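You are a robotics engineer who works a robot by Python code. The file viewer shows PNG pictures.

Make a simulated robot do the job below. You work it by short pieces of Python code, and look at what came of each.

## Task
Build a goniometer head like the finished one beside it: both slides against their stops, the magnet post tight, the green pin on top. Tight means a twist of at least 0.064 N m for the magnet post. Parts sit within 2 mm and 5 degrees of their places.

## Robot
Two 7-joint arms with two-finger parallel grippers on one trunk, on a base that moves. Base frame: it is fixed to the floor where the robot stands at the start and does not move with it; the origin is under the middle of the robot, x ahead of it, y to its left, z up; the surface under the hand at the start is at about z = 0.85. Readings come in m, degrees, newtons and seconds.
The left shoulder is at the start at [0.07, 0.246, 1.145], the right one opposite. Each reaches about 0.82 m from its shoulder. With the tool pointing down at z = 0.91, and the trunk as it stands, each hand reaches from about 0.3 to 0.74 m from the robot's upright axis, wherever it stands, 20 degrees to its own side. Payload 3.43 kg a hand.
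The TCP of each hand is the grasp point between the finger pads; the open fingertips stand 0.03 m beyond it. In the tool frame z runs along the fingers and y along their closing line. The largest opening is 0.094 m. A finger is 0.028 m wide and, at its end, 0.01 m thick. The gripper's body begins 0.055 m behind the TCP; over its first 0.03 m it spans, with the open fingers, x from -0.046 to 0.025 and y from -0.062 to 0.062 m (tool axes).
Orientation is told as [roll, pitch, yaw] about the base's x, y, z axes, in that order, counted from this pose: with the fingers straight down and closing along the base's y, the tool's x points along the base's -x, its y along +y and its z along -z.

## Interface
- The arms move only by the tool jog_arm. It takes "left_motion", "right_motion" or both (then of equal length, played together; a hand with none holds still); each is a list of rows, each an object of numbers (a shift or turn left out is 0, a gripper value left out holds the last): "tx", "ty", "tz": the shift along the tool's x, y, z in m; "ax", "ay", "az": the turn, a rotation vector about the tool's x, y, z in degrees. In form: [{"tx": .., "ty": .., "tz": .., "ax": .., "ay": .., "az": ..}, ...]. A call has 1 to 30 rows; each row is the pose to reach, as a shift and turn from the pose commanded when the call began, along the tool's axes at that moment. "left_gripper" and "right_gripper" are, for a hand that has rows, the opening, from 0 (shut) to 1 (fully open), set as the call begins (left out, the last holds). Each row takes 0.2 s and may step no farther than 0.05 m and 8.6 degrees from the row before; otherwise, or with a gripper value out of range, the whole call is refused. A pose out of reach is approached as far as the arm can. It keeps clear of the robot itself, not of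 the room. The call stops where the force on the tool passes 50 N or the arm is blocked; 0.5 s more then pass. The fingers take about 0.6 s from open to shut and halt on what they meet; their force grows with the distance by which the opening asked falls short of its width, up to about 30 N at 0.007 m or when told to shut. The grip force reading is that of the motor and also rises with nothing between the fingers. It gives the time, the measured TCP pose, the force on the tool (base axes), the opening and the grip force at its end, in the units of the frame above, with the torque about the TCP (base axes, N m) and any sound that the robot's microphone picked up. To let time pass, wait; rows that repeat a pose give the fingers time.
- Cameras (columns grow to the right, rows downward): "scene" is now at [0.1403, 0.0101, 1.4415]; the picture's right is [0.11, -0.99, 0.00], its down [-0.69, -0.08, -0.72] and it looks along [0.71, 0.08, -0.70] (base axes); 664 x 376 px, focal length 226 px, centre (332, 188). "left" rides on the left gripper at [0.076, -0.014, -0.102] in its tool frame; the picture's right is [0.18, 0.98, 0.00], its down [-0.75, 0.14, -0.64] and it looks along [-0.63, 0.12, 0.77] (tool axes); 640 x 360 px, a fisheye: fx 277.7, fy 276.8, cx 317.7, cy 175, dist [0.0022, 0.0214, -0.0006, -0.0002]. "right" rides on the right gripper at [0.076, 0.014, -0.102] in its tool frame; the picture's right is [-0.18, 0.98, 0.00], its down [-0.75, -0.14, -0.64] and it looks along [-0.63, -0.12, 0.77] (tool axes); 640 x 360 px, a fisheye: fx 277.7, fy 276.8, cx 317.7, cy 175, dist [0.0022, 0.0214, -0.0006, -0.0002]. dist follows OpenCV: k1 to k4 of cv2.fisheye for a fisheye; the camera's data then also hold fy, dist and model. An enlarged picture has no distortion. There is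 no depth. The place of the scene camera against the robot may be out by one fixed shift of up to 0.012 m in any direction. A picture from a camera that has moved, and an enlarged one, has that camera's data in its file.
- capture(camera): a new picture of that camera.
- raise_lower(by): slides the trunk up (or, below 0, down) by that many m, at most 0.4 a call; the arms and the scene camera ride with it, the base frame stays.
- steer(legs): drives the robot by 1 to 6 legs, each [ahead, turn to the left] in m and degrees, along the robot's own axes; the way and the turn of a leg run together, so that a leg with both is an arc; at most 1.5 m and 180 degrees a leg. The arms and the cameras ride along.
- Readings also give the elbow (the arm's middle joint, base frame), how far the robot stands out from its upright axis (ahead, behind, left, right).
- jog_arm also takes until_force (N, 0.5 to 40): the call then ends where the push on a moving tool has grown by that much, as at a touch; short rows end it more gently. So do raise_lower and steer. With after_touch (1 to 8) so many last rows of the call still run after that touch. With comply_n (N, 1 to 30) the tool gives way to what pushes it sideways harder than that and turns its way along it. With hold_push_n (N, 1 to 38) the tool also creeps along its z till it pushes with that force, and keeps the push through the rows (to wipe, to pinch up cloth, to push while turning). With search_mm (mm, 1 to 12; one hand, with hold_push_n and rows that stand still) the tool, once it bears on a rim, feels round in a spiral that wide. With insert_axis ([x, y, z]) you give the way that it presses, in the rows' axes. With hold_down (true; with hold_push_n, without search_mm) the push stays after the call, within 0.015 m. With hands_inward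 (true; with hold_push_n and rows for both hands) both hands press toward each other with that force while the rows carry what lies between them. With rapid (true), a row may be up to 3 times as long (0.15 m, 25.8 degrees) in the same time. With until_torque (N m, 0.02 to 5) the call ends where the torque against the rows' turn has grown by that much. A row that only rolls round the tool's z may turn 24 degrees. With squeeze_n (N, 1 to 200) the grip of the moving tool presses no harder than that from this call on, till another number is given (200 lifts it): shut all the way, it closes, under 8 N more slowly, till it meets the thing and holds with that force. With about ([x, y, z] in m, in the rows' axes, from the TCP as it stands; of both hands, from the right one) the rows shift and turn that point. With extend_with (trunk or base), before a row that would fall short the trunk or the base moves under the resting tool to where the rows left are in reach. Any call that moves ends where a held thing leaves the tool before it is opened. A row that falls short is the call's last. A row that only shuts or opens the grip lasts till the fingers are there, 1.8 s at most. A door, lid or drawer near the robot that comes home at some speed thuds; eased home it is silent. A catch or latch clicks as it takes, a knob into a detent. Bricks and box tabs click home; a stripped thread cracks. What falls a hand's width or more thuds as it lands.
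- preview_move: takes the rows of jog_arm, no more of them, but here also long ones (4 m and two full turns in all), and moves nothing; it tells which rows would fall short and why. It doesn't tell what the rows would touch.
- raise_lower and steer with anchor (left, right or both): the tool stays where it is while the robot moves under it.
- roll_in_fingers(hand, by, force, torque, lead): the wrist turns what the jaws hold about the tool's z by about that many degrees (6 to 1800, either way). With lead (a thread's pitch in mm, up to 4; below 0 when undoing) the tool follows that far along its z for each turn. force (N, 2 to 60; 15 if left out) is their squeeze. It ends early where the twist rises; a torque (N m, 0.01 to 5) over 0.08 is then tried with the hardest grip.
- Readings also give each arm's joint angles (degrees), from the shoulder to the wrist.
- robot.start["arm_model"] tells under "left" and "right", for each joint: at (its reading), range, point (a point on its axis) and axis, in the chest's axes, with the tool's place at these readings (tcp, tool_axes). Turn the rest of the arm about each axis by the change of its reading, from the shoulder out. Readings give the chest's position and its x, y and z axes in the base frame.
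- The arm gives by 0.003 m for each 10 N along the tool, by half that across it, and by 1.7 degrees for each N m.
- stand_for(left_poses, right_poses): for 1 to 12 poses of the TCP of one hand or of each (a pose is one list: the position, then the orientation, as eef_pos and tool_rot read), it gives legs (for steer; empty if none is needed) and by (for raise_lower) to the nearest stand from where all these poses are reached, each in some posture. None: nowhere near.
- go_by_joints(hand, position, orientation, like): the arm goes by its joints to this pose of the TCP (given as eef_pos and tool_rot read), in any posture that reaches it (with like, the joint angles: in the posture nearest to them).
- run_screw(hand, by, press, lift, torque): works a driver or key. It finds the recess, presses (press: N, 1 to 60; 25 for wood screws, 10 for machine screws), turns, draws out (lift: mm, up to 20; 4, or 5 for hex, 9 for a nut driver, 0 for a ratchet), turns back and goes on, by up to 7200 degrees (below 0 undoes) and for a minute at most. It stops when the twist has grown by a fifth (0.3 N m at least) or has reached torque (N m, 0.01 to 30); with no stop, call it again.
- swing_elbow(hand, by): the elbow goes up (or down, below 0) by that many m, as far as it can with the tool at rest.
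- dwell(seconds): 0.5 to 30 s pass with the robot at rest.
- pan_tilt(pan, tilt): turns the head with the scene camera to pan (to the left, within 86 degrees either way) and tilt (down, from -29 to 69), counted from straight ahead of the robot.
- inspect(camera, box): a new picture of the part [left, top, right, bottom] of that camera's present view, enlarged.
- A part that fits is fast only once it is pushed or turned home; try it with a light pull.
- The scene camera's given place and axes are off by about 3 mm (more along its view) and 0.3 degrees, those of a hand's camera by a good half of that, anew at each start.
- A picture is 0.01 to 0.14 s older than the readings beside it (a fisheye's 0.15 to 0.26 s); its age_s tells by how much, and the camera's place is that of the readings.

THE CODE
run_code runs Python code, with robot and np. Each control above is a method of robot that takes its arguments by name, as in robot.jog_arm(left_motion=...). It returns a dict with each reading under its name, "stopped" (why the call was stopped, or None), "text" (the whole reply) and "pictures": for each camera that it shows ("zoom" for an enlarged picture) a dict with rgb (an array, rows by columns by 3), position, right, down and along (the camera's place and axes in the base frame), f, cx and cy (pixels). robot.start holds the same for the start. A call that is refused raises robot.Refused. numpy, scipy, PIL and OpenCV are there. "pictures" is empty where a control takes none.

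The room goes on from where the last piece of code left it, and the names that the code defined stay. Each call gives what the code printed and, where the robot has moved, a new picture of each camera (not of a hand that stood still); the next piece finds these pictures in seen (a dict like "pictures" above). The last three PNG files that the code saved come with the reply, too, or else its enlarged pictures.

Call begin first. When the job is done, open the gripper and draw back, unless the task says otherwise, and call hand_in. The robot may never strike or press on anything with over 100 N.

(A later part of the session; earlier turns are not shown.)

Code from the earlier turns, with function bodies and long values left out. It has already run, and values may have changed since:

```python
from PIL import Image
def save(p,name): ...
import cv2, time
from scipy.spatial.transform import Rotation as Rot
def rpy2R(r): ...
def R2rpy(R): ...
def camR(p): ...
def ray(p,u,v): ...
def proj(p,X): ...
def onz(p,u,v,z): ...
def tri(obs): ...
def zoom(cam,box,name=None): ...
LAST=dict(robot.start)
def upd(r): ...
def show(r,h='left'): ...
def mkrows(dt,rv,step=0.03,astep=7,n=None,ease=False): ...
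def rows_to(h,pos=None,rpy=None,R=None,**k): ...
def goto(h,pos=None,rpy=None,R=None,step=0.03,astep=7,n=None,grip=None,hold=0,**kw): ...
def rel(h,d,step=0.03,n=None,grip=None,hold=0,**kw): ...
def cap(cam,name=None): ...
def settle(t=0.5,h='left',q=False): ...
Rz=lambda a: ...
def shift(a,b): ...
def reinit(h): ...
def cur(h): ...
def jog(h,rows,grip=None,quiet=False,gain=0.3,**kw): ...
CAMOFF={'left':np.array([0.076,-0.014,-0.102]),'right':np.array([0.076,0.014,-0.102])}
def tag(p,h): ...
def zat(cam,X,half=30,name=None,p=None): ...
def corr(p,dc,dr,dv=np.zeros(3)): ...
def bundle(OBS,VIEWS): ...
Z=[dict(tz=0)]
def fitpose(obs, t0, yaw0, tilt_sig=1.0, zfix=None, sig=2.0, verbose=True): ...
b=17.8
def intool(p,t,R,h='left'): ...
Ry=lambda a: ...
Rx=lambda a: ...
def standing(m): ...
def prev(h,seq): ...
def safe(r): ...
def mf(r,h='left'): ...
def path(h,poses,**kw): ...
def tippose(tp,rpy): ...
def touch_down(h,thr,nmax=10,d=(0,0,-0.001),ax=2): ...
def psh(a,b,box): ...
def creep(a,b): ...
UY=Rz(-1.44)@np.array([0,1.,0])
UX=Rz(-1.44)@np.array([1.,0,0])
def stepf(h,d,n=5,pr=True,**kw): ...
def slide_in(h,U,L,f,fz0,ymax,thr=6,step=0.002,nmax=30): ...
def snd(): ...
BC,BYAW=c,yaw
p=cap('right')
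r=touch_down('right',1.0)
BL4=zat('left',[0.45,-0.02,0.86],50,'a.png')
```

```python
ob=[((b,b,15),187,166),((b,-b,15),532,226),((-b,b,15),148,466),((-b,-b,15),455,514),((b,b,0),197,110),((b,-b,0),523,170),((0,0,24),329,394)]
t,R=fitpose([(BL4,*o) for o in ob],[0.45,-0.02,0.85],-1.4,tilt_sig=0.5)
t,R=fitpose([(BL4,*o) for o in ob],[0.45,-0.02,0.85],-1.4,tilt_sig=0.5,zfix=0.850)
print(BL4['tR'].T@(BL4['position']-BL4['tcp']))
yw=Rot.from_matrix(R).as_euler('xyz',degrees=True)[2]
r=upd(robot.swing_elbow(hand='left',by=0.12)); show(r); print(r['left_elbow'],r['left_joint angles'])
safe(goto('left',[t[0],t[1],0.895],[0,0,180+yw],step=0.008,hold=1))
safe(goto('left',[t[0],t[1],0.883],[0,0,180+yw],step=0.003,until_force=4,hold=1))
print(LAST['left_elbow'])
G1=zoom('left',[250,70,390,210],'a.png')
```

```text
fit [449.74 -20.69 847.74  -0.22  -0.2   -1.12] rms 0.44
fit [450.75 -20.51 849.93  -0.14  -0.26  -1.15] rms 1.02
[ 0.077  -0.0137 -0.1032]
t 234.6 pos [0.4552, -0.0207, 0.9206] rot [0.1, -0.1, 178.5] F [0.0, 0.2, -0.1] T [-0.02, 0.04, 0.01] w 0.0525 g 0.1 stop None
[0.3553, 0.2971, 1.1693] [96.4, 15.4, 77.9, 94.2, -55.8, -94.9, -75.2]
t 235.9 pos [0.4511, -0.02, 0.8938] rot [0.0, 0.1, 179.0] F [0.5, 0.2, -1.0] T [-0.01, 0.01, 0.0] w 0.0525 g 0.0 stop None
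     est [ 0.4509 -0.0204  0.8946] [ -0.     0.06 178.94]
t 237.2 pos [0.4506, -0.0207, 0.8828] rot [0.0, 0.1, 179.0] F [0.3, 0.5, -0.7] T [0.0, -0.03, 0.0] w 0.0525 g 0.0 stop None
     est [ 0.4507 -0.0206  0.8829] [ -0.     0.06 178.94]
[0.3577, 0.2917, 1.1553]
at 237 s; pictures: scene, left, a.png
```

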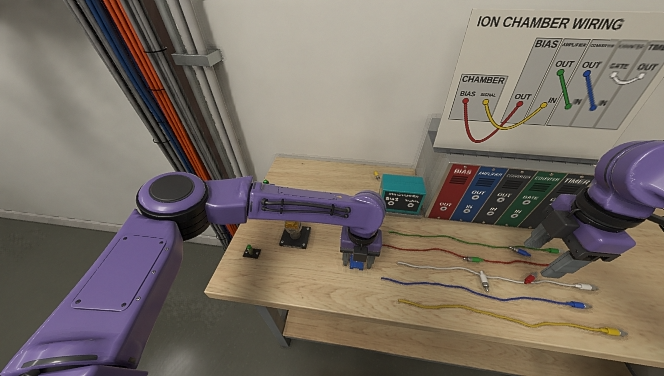

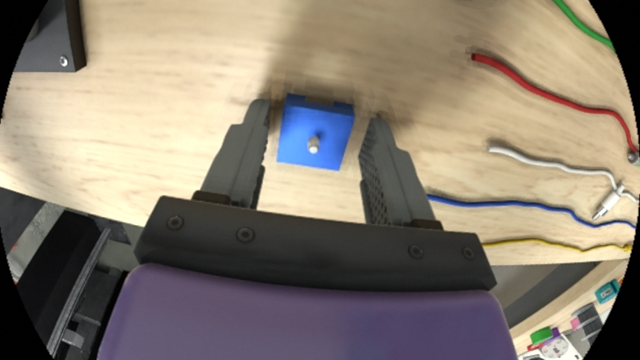

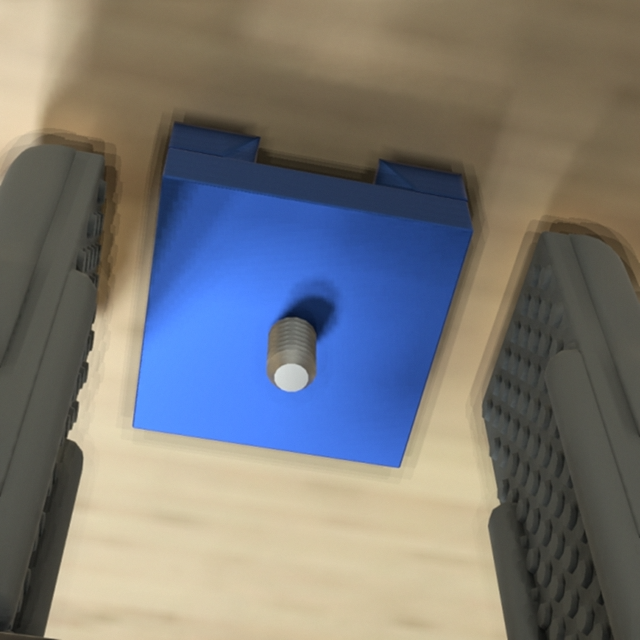

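```python
jog('left',Z*2,grip=0.0,squeeze_n=6)
jog('left',Z*4,grip=0.0,squeeze_n=200)
ZB=cur('left')[0][2]
G2=zoom('left',[250,70,390,210],'a.png')
safe(rel('left',[0,0,0.006],step=0.002,hold=2))
safe(jog('left',[dict(tz=-0.008),dict(tz=0),dict(ty=0.012),dict(ty=-0.008),dict(ty=0.0),dict(tx=0.012),dict(tx=-0.008),dict(tx=0),dict(az=5),dict(az=0),dict(az=0),dict(az=0)]))
r=settle(1.5,q=True); print('weight',mf(r),r['left_width'])
G3=tag(zoom('left',[250,70,390,210],'b.png'),'left')
print(psh(G2,G3,(250,290,350,410)),ZB)
```

```text
t 239.1 pos [0.4515, -0.0207, 0.8834] rot [-0.1, 0.1, 179.0] F [-0.2, 0.6, -0.1] T [0.01, 0.0, -0.01] w 0.0357 g 6.2 stop None
     est [ 0.4509 -0.0206  0.8831] [ -0.06   0.08 178.98]
t 240.0 pos [0.4506, -0.0218, 0.8829] rot [-0.1, 0.1, 179.0] F [-0.8, -0.6, 0.1] T [0.02, -0.02, -0.05] w 0.0349 g 28.7 stop None
     est [ 0.4508 -0.021   0.883 ] [ -0.08   0.09 178.99]
t 241.1 pos [0.4503, -0.0215, 0.8885] rot [-0.1, 0.1, 179.0] F [0.8, 0.2, -1.5] T [-0.02, -0.03, 0.01] w 0.0349 g 28.2 stop None
     est [ 0.4507 -0.0211  0.8889] [ -0.09   0.1  179.  ]
t 244.0 pos [0.4499, -0.0213, 0.889] rot [0.0, 0.1, 178.9] F [0.1, -0.5, 0.5] T [0.02, -0.03, 0.0] w 0.0349 g 28.1 stop None
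     est [ 0.4504 -0.0212  0.8889] [ -0.04   0.1  178.94]
weight [-0.03 -0.28 -0.5 ] 0.0349
[0.   0.06] 0.8830246
at 245 s; pictures: scene, left, a.png, b.png
```

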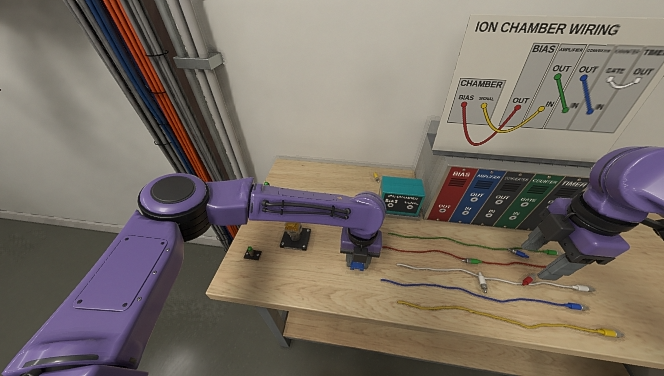

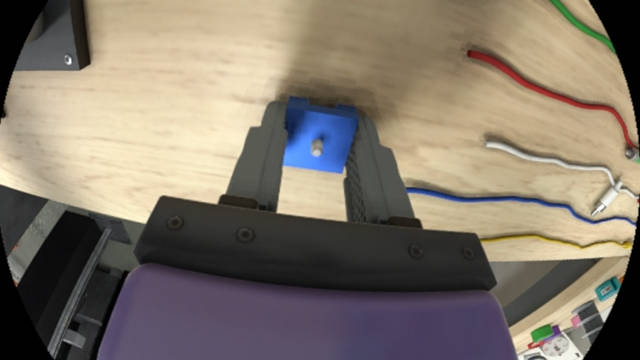

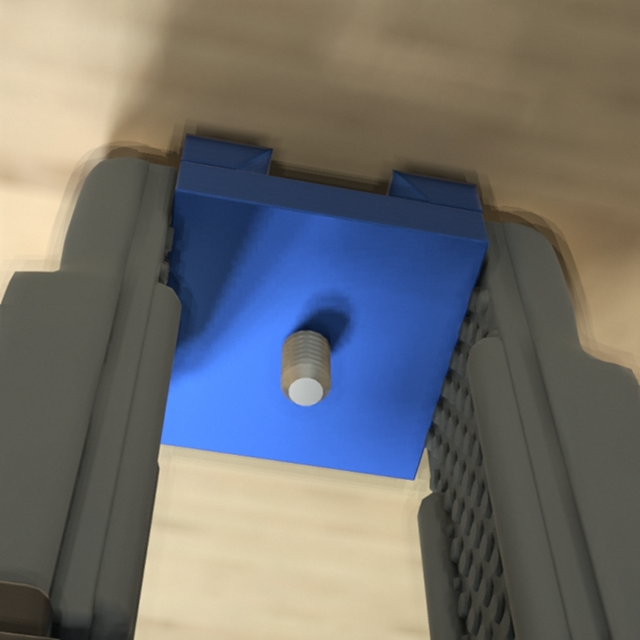

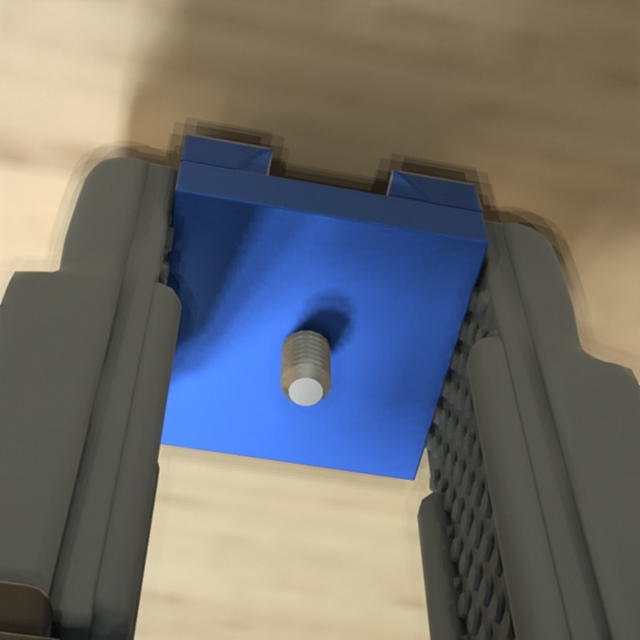

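```python
G1['tR']=G3['tR']
ob1=[((b,b,15),163,178),((b,-b,15),472,232),((-b,b,15),133,427),((-b,-b,15),401,467),((b,b,0),174,121),((b,-b,0),462,173),((0,0,24),291,378)]
ob3=[((b,b,15),176,191),((b,-b,15),488,243),((-b,-b,15),416,480),((b,b,0),187,135),((b,-b,0),476,184),((0,0,24),305,392)]
t,R=fitpose([(G1,*o) for o in ob1],[0.45,-0.02,0.85],-1.4,tilt_sig=2); print(intool(G1,t,R)[0])
t,R=fitpose([(G3,*o) for o in ob3],[0.45,-0.02,0.85],-1.4,tilt_sig=2); GT,GR=intool(G3,t,R); print(GT,GR)
prev('left',[([0.445,0.05,0.91],rpy2R([0,0,178.6])),([0.445,0.10,0.97],rpy2R([0,0,178.6])),([0.46,0.167,0.969],rpy2R([0,0,178.6])),([0.518,0.166,0.969],rpy2R([0,0,178.6]))])
```

```text
fit [447.56 -18.64 847.96  -0.15  -0.76  -1.01] rms 0.3
[-0.0016 -0.0012  0.0355]
fit [447.51 -20.56 855.59  -0.51  -0.19  -0.63] rms 0.19
[-0.0023  0.0005  0.0336] [[ 0.9999 -0.0117 -0.0016]
 [-0.0117 -0.9999 -0.0106]
 [-0.0015  0.0106 -0.9999]]
every row is in reach
at 245 s; pictures: scene
```

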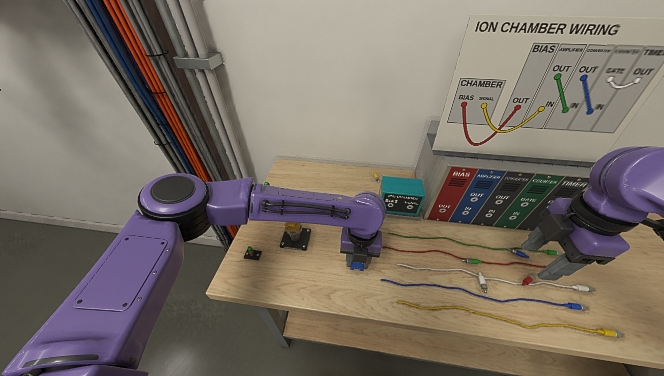

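```python
safe(rel('left',[0,0,-0.003],n=2,gain=0))
r=touch_down('left',2.5,nmax=9,d=(0,0,-0.0008))
G4=tag(zoom('left',[250,70,390,210],'b.png'),'left')
print(psh(G3,G4,(250,290,350,410)))
```

```text
t 246.1 pos [0.4508, -0.0212, 0.8863] rot [-0.1, 0.1, 178.7] F [-0.3, -0.5, -0.2] T [-0.02, -0.02, 0.01] w 0.0349 g 27.7 stop None
     est [ 0.4504 -0.0212  0.8859] [ -0.04   0.1  178.94]
0 [ 0.4504 -0.0212  0.8851] [0.4508, -0.0218, 0.8859] [ 0.25 -0.16 -0.62] [0.03, 0.03, 0.01] 
1 [ 0.4504 -0.0212  0.8843] [0.4506, -0.0224, 0.8828] [ 0.17  0.09 -0.5 ] [-0.02, 0.04, 0.01] 
2 [ 0.4504 -0.0212  0.8835] [0.4515, -0.0199, 0.8829] [ 0.02  0.01 -0.82] [0.0, -0.01, 0.01] 
3 [ 0.4504 -0.0212  0.8827] [0.4517, -0.02, 0.8826] [-0.02  0.16 -0.2 ] [0.03, 0.01, 0.03] 
4 [ 0.4504 -0.0212  0.8819] [0.451, -0.0214, 0.8816] [-0.29  0.27  1.03] [0.0, 0.0, 0.02] 
5 [ 0.4504 -0.0212  0.8811] [0.4498, -0.0202, 0.8826] [ 0.2  -0.49  2.34] [0.03, 0.07, 0.0] 
6 [ 0.4504 -0.0212  0.8803] [0.4498, -0.0202, 0.8826] [0.13 0.13 2.76] [0.07, 0.01, 0.02] 
[ 0.02 -0.03]
at 253 s; pictures: scene, left, b.png
```

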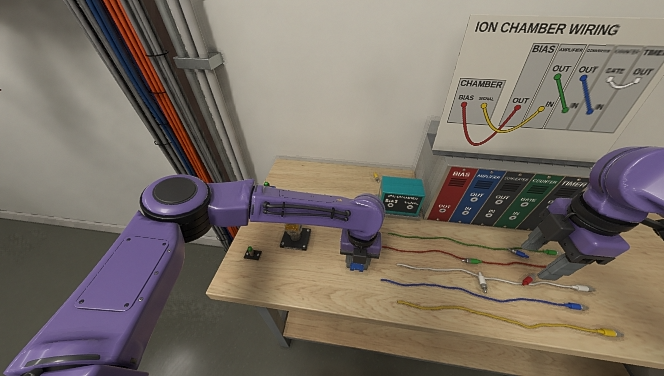

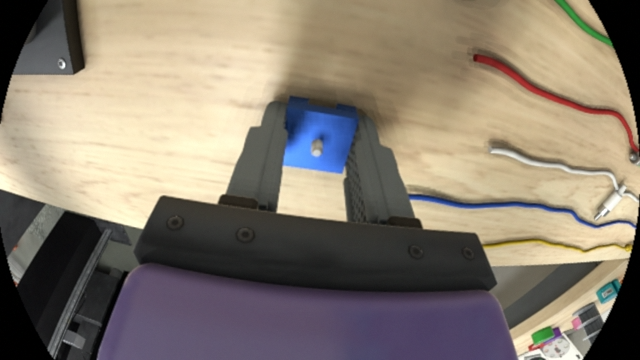

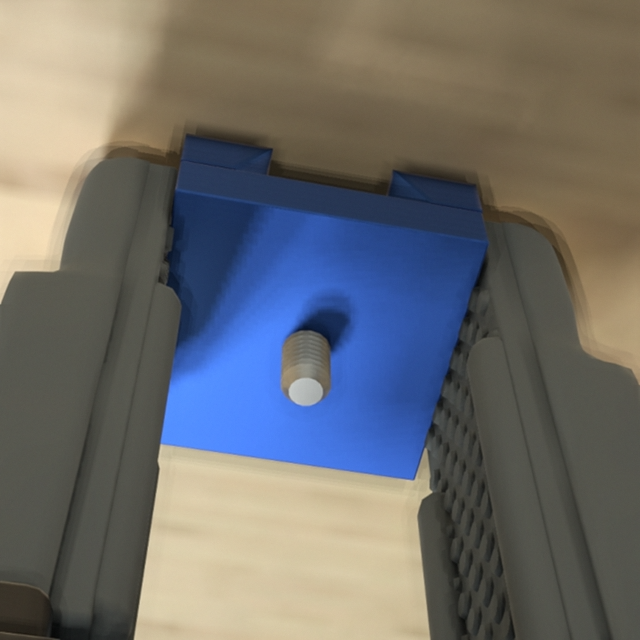

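```python
safe(rel('left',[0,0,0.02],step=0.005))
safe(goto('left',[0.44,0.07,0.915],[0,0,178.4],step=0.008))
safe(goto('left',[0.44,0.11,0.965],[0,0,178.4],step=0.008))
safe(goto('left',[0.455,0.167,0.969],[0,0,178.2],step=0.008))
safe(goto('left',[0.469,0.167,0.969],[0,0,178.2],step=0.004,hold=2))
print(LAST['left_elbow'])
K1=tag(zoom('left',[240,0,410,170],'a.png'),'left')
K1b=tag(zoom('left',[275,25,385,135],'b.png'),'left')
```

```text
t 253.9 pos [0.4502, -0.0211, 0.8992] rot [-0.1, 0.1, 178.8] F [0.1, 0.3, -0.9] T [0.0, -0.02, 0.0] w 0.0349 g 28.1 stop None
     est [ 0.4504 -0.0212  0.9   ] [ -0.07   0.1  178.86]
t 256.7 pos [0.4387, 0.0684, 0.9158] rot [0.1, 0.2, 178.2] F [0.1, -0.1, 0.8] T [-0.03, -0.01, 0.02] w 0.0349 g 28.2 stop None
     est [0.4396 0.0695 0.9152] [  0.06   0.12 178.28]
t 259.1 pos [0.4407, 0.1096, 0.9647] rot [0.1, -0.2, 178.5] F [0.6, 0.4, -0.5] T [-0.03, 0.02, 0.01] w 0.0349 g 28.5 stop None
     est [0.4402 0.1099 0.9649] [  0.06  -0.12 178.46]
t 261.2 pos [0.4559, 0.1677, 0.9689] rot [0.1, -0.1, 178.4] F [-0.1, -0.2, -0.4] T [-0.01, 0.03, -0.01] w 0.0349 g 29.1 stop None
     est [0.4553 0.1672 0.969 ] [  0.06  -0.06 178.32]
t 262.5 pos [0.4695, 0.1676, 0.9704] rot [0.0, 0.4, 178.0] F [-0.3, 0.6, -1.8] T [0.0, -0.01, 0.02] w 0.0349 g 28.1 stop None
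     est [0.4691 0.1672 0.9694] [  0.     0.24 178.08]
[0.2804, 0.447, 1.1945]
at 263 s; pictures: scene, left, a.png, b.png
```

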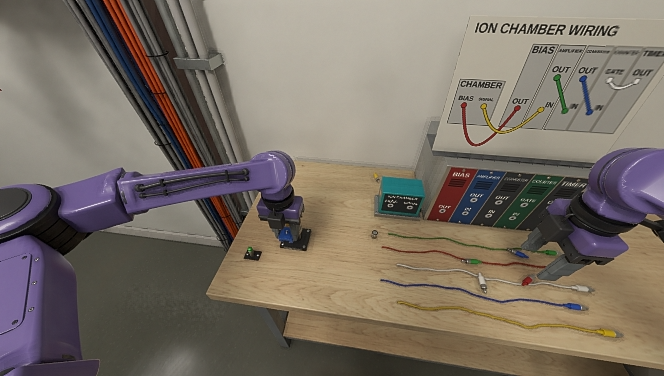

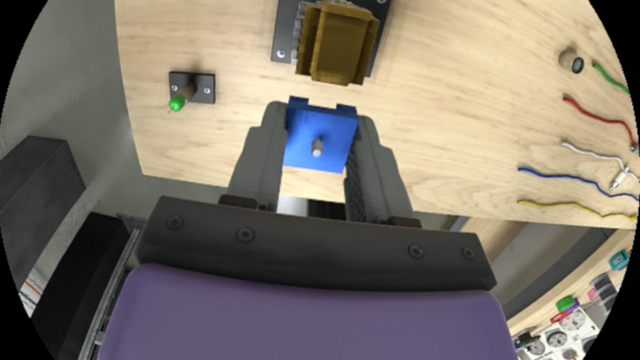

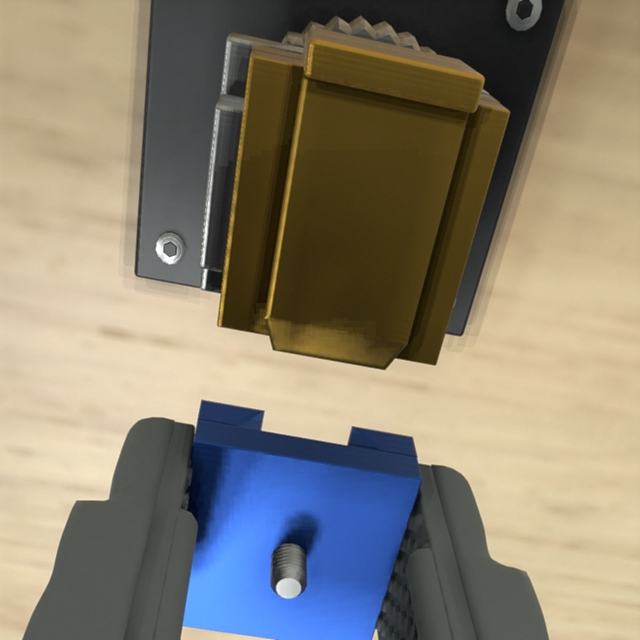

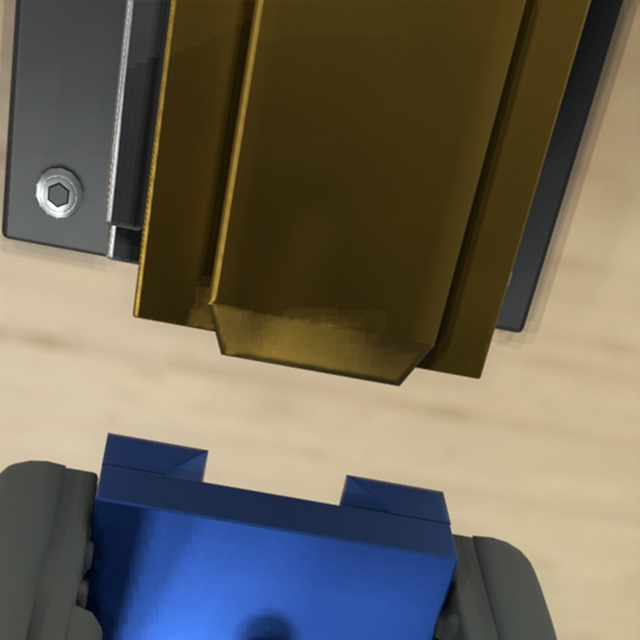

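```python
zb=(K1b['position']+K1b['tR']@(GT-CAMOFF['left']))[2]; print(zb)
for dz in(0,-0.002):
    oL,oR=onz(K1b,134,315,zb+dz),onz(K1b,481,378,zb+dz); fL,fR=onz(K1,250,52,zb+dz),onz(K1,508,111,zb+dz)
    bL,bR=onz(K1b,108,433,zb),onz(K1b,444,492,zb)
    ang=lambda v:np.degrees(np.arctan2(v[1],v[0]))
    print('orange w',np.linalg.norm(oL-oR),'yaw',ang(oL-oR)-90,ang(fL+fR-oL-oR),'blue w',np.linalg.norm(bL-bR),ang(bL-bR)-90)
    d=(oL+oR-bL-bR)/2; print('gap',d@UX,'lat',d@UY)
```

```text
0.9355124053465582
orange w 0.03531041631046331 yaw -1.6630401813716418 -1.1419460454606514 blue w 0.0360822069903895 -1.9185593801165055
gap 0.012555721554603454 lat -0.0008095901781052549
orange w 0.035828971857322325 yaw -1.6630401813714855 -1.141946045460703 blue w 0.0360822069903895 -1.9185593801165055
gap 0.011859631269669662 lat -0.0010238066066532885
at 263 s; pictures: none, as the robot has not moved
```

```python
p,_=cur('left')
tg=p+UX*0.009+UY*(-0.001); tg[2]=0.9685
safe(goto('left',tg,[0,0,178.5],step=0.003,hold=2))
K2=tag(zoom('left',[275,35,385,145],'a.png'),'left')
for i in range(8):
    f=stepf('left',UX*0.0007,n=4)
    if abs(f[0])>2: break
K3=tag(zoom('left',[275,35,385,145],'b.png'),'left')
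```

```text
t 263.8 pos [0.4774, 0.1663, 0.9683] rot [0.2, -0.2, 178.5] F [0.0, 0.5, 0.6] T [0.01, 0.0, 0.01] w 0.0349 g 28.6 stop None
     est [0.4779 0.1661 0.9684] [  0.12  -0.12 178.5 ]
[0.4786 0.166  0.9684] [0.4784, 0.1662, 0.9672] F [-0.27 -0.26 -0.26] T [0.01, 0.01, -0.02] 0.0349 
[0.4793 0.166  0.9684] [0.4793, 0.1664, 0.9682] F [ 0.06 -0.17 -0.73] T [0.0, 0.0, 0.02] 0.0349 
[0.48   0.166  0.9684] [0.4792, 0.1664, 0.9682] F [-0.1  -0.23 -0.12] T [-0.01, 0.0, -0.05] 0.0349 
[0.4807 0.166  0.9684] [0.4803, 0.1673, 0.9682] F [ 0.31 -0.08 -0.64] T [0.0, -0.02, -0.02] 0.0349 
[0.4814 0.166  0.9684] [0.481, 0.1663, 0.9684] F [-0.11  0.39 -0.29] T [-0.03, -0.01, -0.01] 0.0349 
[0.4821 0.166  0.9684] [0.4828, 0.1664, 0.9683] F [-0.29  0.32 -0.34] T [-0.03, 0.0, 0.03] 0.0349 
[0.4828 0.1659 0.9684] [0.4828, 0.1664, 0.9683] F [ 0.06  0.08 -0.03] T [-0.01, 0.0, -0.04] 0.0349 
[0.4835 0.1659 0.9684] [0.4828, 0.1656, 0.9682] F [ 0.14 -0.03 -0.26] T [0.02, -0.03, 0.0] 0.0349
at 271 s; pictures: scene, left, a.png, b.png
```

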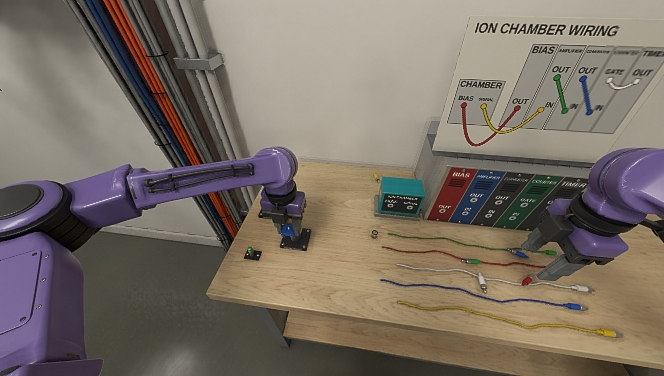

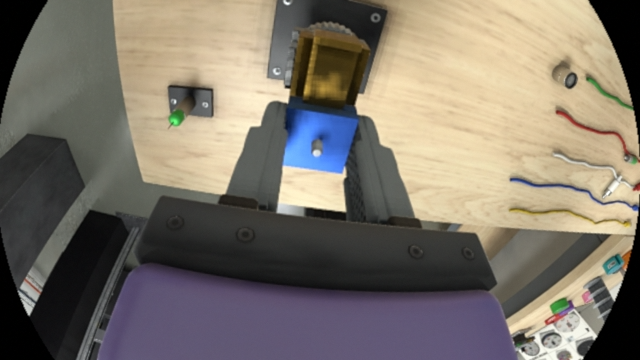

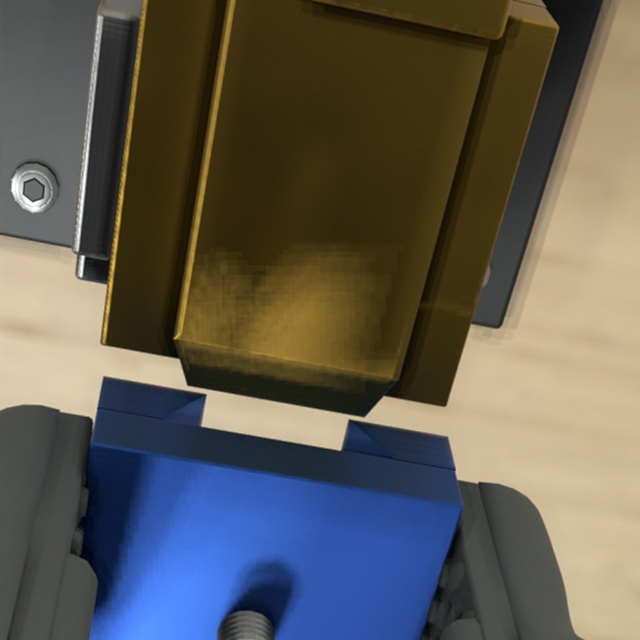

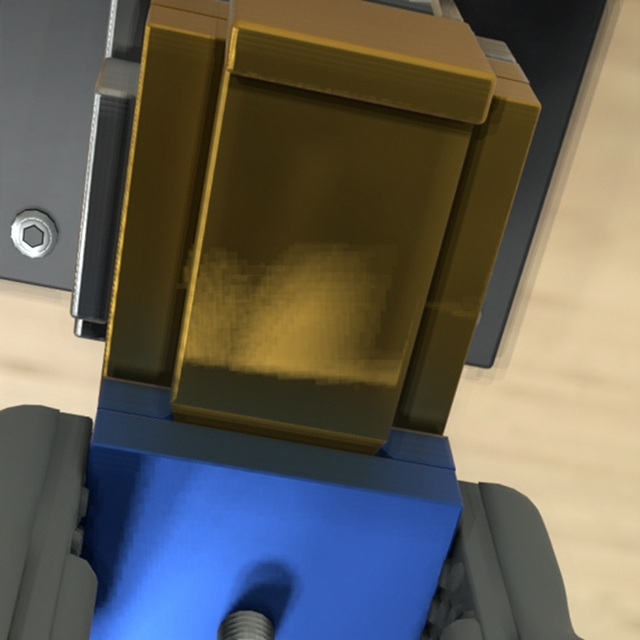

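```python
f=stepf('left',UY*0.0004,n=4)
f=slide_in('left',UX,UY,f,-0.2,0.029,thr=5)
K4=tag(zoom('left',[275,35,385,145],'b.png'),'left')
```

```text
[0.4835 0.1663 0.9684] [0.4827, 0.1655, 0.9681] F [ 0.    0.2  -0.49] T [-0.01, 0.04, -0.03] 0.0349 
[0.4855 0.1663 0.9684] [0.4857, 0.1671, 0.9674] F [ 0.26  0.24 -0.45] T [-0.02, 0.03, 0.0] 0.0349 
[0.4875 0.1662 0.9684] [0.4878, 0.1667, 0.9686] F [-0.07 -0.48 -0.75] T [0.0, 0.02, 0.0] 0.0349 
[0.4895 0.1662 0.9684] [0.4906, 0.1663, 0.9678] F [ 0.16 -0.09 -0.17] T [0.01, 0.01, -0.01] 0.0349 
[0.4915 0.1661 0.9684] [0.4919, 0.1666, 0.9687] F [ 0.34 -0.77 -1.05] T [-0.03, 0.01, 0.0] 0.0349 
[0.4935 0.1661 0.9684] [0.4941, 0.1671, 0.9688] F [-0.24 -0.74 -1.05] T [-0.02, 0.06, -0.04] 0.0349 
[0.4955 0.166  0.9684] [0.4966, 0.1654, 0.9683] F [ 0.25 -0.24 -0.43] T [0.04, 0.0, 0.03] 0.0349 
[0.4975 0.166  0.9684] [0.4984, 0.1658, 0.9679] F [-0.58 -0.85 -1.32] T [-0.02, 0.0, 0.02] 0.0349 
[0.4995 0.1658 0.9682] [0.4991, 0.1671, 0.9675] F [ 0.03  0.19 -0.56] T [-0.01, -0.01, -0.03] 0.0349 
[0.5015 0.1658 0.9682] [0.5005, 0.1652, 0.968] F [-0.21  0.2  -0.8 ] T [0.02, 0.01, 0.01] 0.0349 
[0.5035 0.1657 0.9682] [0.503, 0.1658, 0.9677] F [-0.19  0.02 -0.37] T [0.02, 0.0, 0.05] 0.0349 
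[0.5055 0.1657 0.9682] [0.5068, 0.1652, 0.9681] F [-0.38 -0.15 -0.84] T [-0.01, 0.02, -0.04] 0.0349 
[0.5075 0.1656 0.9682] [0.5076, 0.1677, 0.9682] F [ 0.   -0.08 -0.23] T [-0.02, 0.0, 0.03] 0.0349 
[0.5095 0.1656 0.9682] [0.5094, 0.1653, 0.9683] F [-0.6  -0.43 -1.37] T [-0.03, 0.0, 0.0] 0.0349 
[0.5115 0.1655 0.968 ] [0.5111, 0.1668, 0.968] F [-0.05 -0.51 -0.62] T [0.0, 0.02, 0.0] 0.0349 
[0.5125 0.1655 0.968 ] [0.5124, 0.1662, 0.9683] F [ 0.01 -0.2  -0.44] T [0.02, 0.01, -0.02] 0.0349
at 286 s; pictures: scene, left, b.png
```

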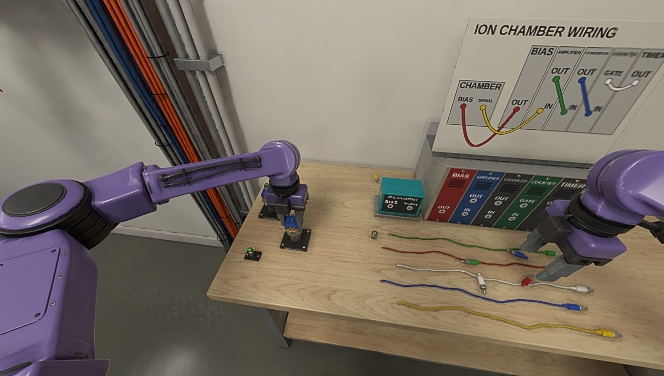

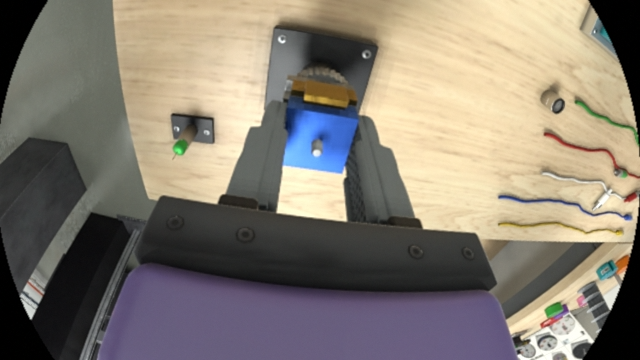

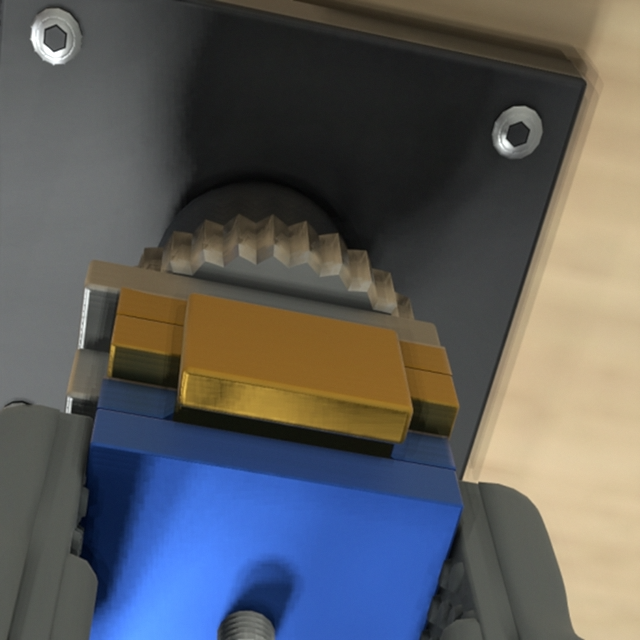

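```python
for i in range(12):
    f=stepf('left',UX*0.0007,n=4); snd()
    if -(f@UX)>6: break
K5=tag(zoom('left',[275,35,385,145],'a.png'),'left')
for i in range(6):
    f=stepf('left',UY*0.0005,n=4); snd()
    if -(f@UY)>3.5: break
K6=tag(zoom('left',[275,35,385,145],'b.png'),'left')
```

```text
[0.5132 0.1655 0.968 ] [0.5125, 0.1662, 0.9683] F [-0.17 -0.07 -0.43] T [-0.04, 0.01, 0.02] 0.0349 
[0.5139 0.1655 0.968 ] [0.5141, 0.1671, 0.9688] F [-0.48 -0.01  0.41] T [0.01, 0.01, 0.01] 0.0349 
[0.5146 0.1654 0.968 ] [0.5141, 0.1671, 0.9688] F [-0.3  -0.62  0.61] T [-0.01, -0.02, -0.02] 0.0349 
[0.5153 0.1654 0.968 ] [0.5134, 0.1666, 0.9678] F [-0.39 -0.02  0.2 ] T [0.0, -0.04, 0.01] 0.0349 
[0.516  0.1654 0.968 ] [0.5152, 0.1664, 0.9672] F [ 0.14 -0.29  0.25] T [0.01, -0.01, -0.02] 0.0349 
[0.5167 0.1654 0.968 ] [0.5156, 0.1664, 0.9673] F [-1.79 -0.22 -1.48] T [0.0, 0.07, 0.0] 0.0349 
[0.5174 0.1654 0.968 ] [0.5156, 0.1663, 0.9674] F [-3.16  0.11 -0.69] T [-0.01, 0.1, -0.02] 0.0349 
[0.5181 0.1654 0.968 ] [0.5157, 0.1663, 0.9674] F [-5.18 -0.27 -0.6 ] T [-0.04, 0.13, -0.03] 0.0349 
[0.5188 0.1653 0.968 ] [0.5157, 0.1663, 0.9673] F [-5.57 -0.4  -0.41] T [0.01, 0.13, -0.07] 0.0349 
[0.5195 0.1653 0.968 ] [0.5174, 0.1658, 0.9675] F [-8.17  1.28 -0.23] T [0.03, 0.2, -0.04] 0.0349 
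[0.5195 0.1658 0.968 ] [0.5174, 0.1658, 0.9675] F [-8.41  0.33 -0.4 ] T [0.06, 0.18, -0.03] 0.0349 
[0.5195 0.1663 0.968 ] [0.5174, 0.1658, 0.9675] F [-8.24  0.16 -0.36] T [0.0, 0.18, -0.04] 0.0349 
[0.5195 0.1668 0.968 ] [0.5174, 0.1659, 0.9675] F [-7.46 -1.29 -0.56] T [-0.02, 0.16, -0.03] 0.0349 
[0.5196 0.1673 0.968 ] [0.5174, 0.166, 0.9675] F [-7.49 -1.85 -0.87] T [-0.03, 0.14, -0.03] 0.0349 
[0.5196 0.1678 0.968 ] [0.5174, 0.1661, 0.9674] F [-7.21 -3.6  -0.95] T [-0.1, 0.15, -0.02] 0.0349
at 299 s; pictures: scene, left, a.png, b.png
```

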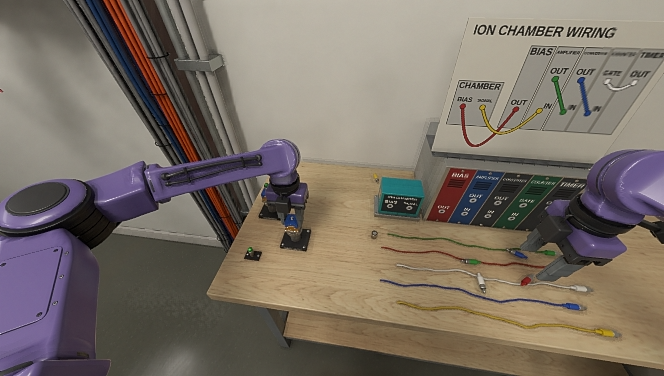

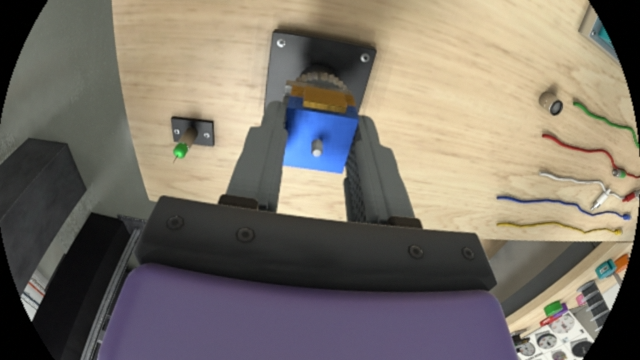

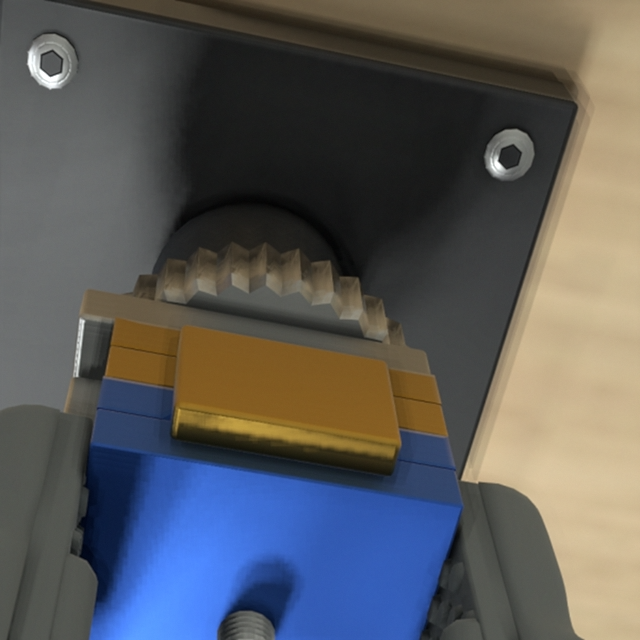

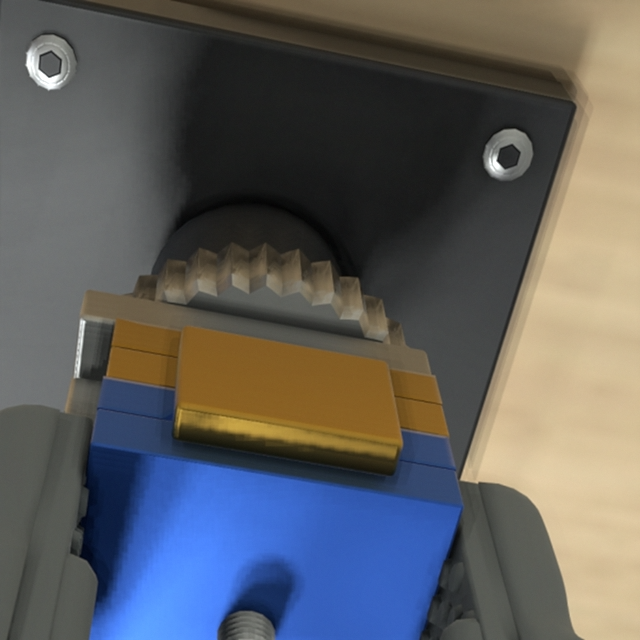

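```python
f=stepf('left',-UX*0.0027-UY*0.0013,n=4)
jog('left',Z*5,grip=0.56,gain=0)
K7=tag(zoom('left',[275,35,385,145],'a.png'),'left')
safe(rel('left',[0,0,0.045],step=0.008,hold=2))
ST1=zat('left',[0.514,0.166,0.955],40,'b.png')
safe(goto('left',[0.514,0.175,1.02],[0,0,-91.4],step=0.01,hold=2))
ST2=zat('left',[0.514,0.166,0.955],40,'c.png')
```

```text
[0.5168 0.1666 0.968 ] [0.5172, 0.1661, 0.9674] F [-3.02 -2.25 -0.26] T [-0.03, 0.06, -0.02] 0.0349 
t 301.3 pos [0.5169, 0.1666, 0.9671] rot [0.1, 0.3, 178.3] F [-0.3, 0.3, -0.2] T [-0.02, -0.01, 0.0] w 0.0522 g 0.1 stop None
     est [0.5168 0.1666 0.968 ] [  0.12  -0.12 178.5 ]
t 303.0 pos [0.5168, 0.167, 1.012] rot [0.1, 0.3, 178.3] F [0.2, -0.5, 0.0] T [0.01, -0.03, -0.01] w 0.0522 g 0.1 stop None
     est [0.5168 0.1667 1.0127] [  0.11   0.13 178.38]
t 306.2 pos [0.5148, 0.1748, 1.02] rot [0.0, 0.0, -91.2] F [0.4, -0.5, 0.1] T [0.0, -0.02, 0.0] w 0.0522 g 0.1 stop None
     est [0.5142 0.1749 1.02  ] [  0.     0.   -91.28]
at 306 s; pictures: scene, left, a.png, b.png, c.png
```

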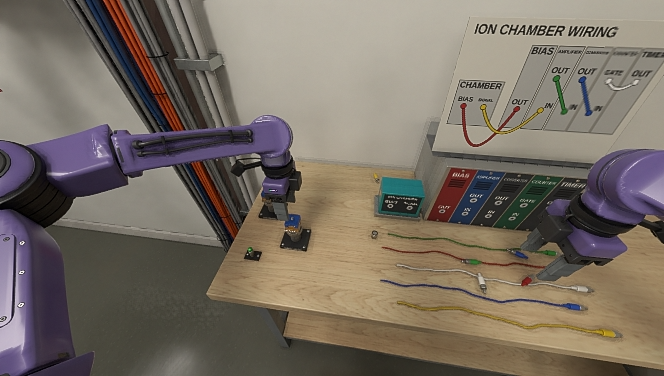

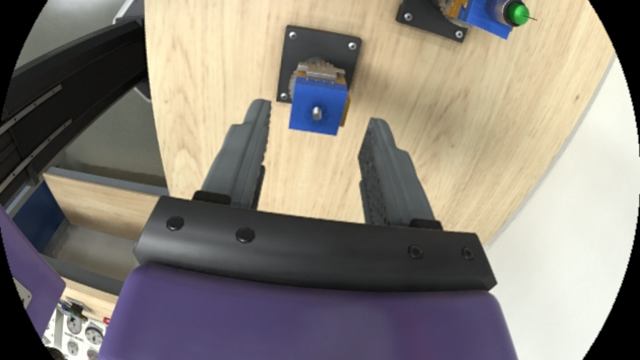

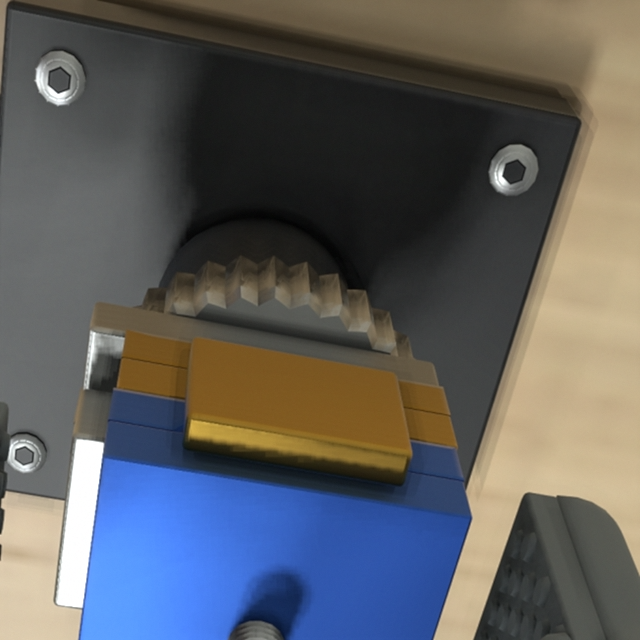

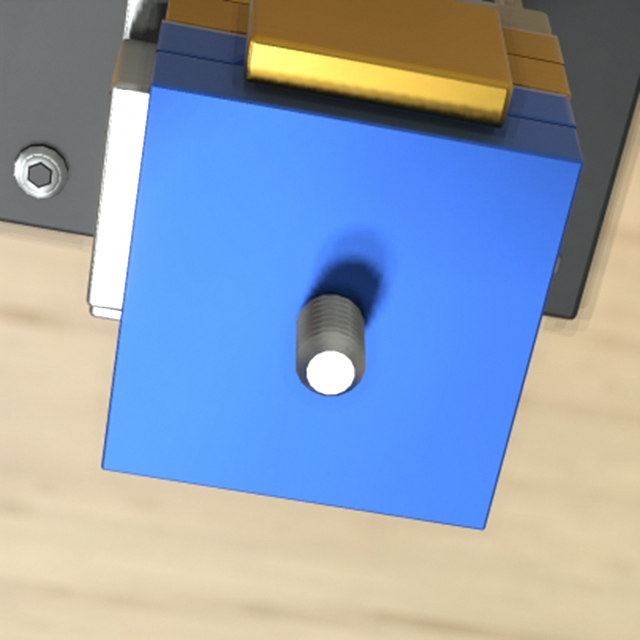

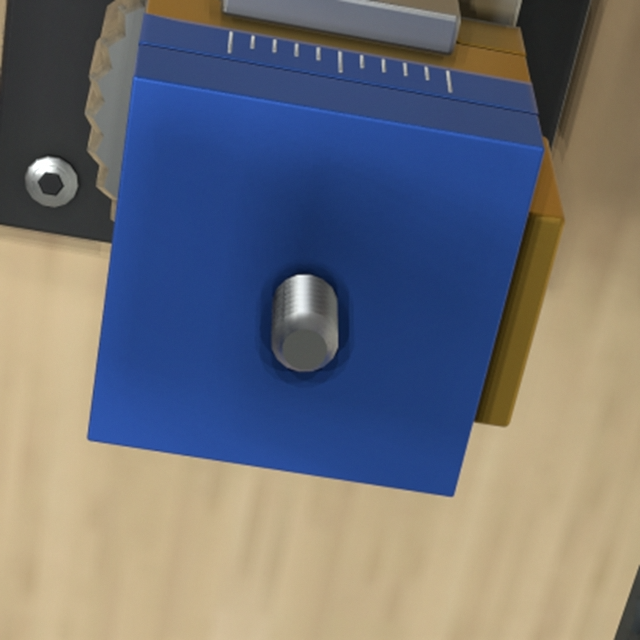

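```python
def montage(ps,name,cols=2,size=None):
    ims=[p['rgb'] for p in ps]
    if size: ims=[cv2.resize(i,(size,size),interpolation=cv2.INTER_AREA) for i in ims]
    while len(ims)%cols: ims.append(np.zeros_like(ims[0]))
    Image.fromarray(np.vstack([np.hstack(ims[i:i+cols]) for i in range(0,len(ims),cols)])).save(name)
CV=[]
HP=np.array([0.514,0.166,1.0])
for yw in(-181.4,-91.4,-1.4,88.6):
    if yw==-181.4: safe(goto('left',[0.514,0.166,1.01],[0,0,-136],quiet=True))
    safe(goto('left',HP,[0,0,yw],step=0.005,hold=2,quiet=True))
    safe(goto('left',HP,[0,0,yw],hold=2))
    CV.append(tag(zoom('left',[288,95,348,155]),'left'))
    print('   camoff',CV[-1]['tR'].T@(CV[-1]['position']-CV[-1]['tcp']),LAST['left_joint angles'])
montage(CV,'a.png')
```

```text
t 310.6 pos [0.5136, 0.1658, 1.0006] rot [-0.1, 0.1, 178.7] F [0.7, 0.0, -0.5] T [0.0, 0.01, 0.02] w 0.0522 g 0.1 stop None
     est [0.5139 0.1659 1.0002] [ -0.06   0.06 178.66]
   camoff [ 0.0763 -0.0142 -0.1017] [102.7, 42.8, 79.1, 98.8, -48.2, -104.8, -93.4]
t 314.4 pos [0.5146, 0.1656, 0.9997] rot [-0.1, 0.0, -91.6] F [0.0, -0.2, 0.0] T [-0.02, 0.02, 0.01] w 0.0522 g 0.0 stop None
     est [0.5142 0.1659 0.9999] [ -0.06   0.   -91.52]
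   camoff [ 0.0762 -0.0156 -0.1015] [117.0, 39.0, 61.5, 98.7, -43.3, -91.9, -12.0]
t 318.2 pos [0.5136, 0.1654, 1.0007] rot [0.0, 0.0, -1.3] F [0.2, -1.1, -0.3] T [-0.04, 0.0, 0.02] w 0.0522 g 0.1 stop None
     est [0.5139 0.1658 1.0002] [ 0.    0.   -1.34]
   camoff [ 0.0769 -0.0145 -0.103 ] [130.5, 30.6, 43.6, 98.9, -34.6, -78.1, 67.5]
t 322.0 pos [0.514, 0.1668, 1.0001] rot [-0.2, 0.1, 88.6] F [0.2, 0.3, -0.4] T [0.02, 0.06, 0.01] w 0.0522 g 0.0 stop None
     est [0.514  0.1662 1.    ] [-0.12  0.06 88.6 ]
   camoff [ 0.0761 -0.0124 -0.1017] [142.0, 15.6, 25.4, 99.2, -17.0, -63.5, 139.5]
at 322 s; pictures: scene, left, a.png
```

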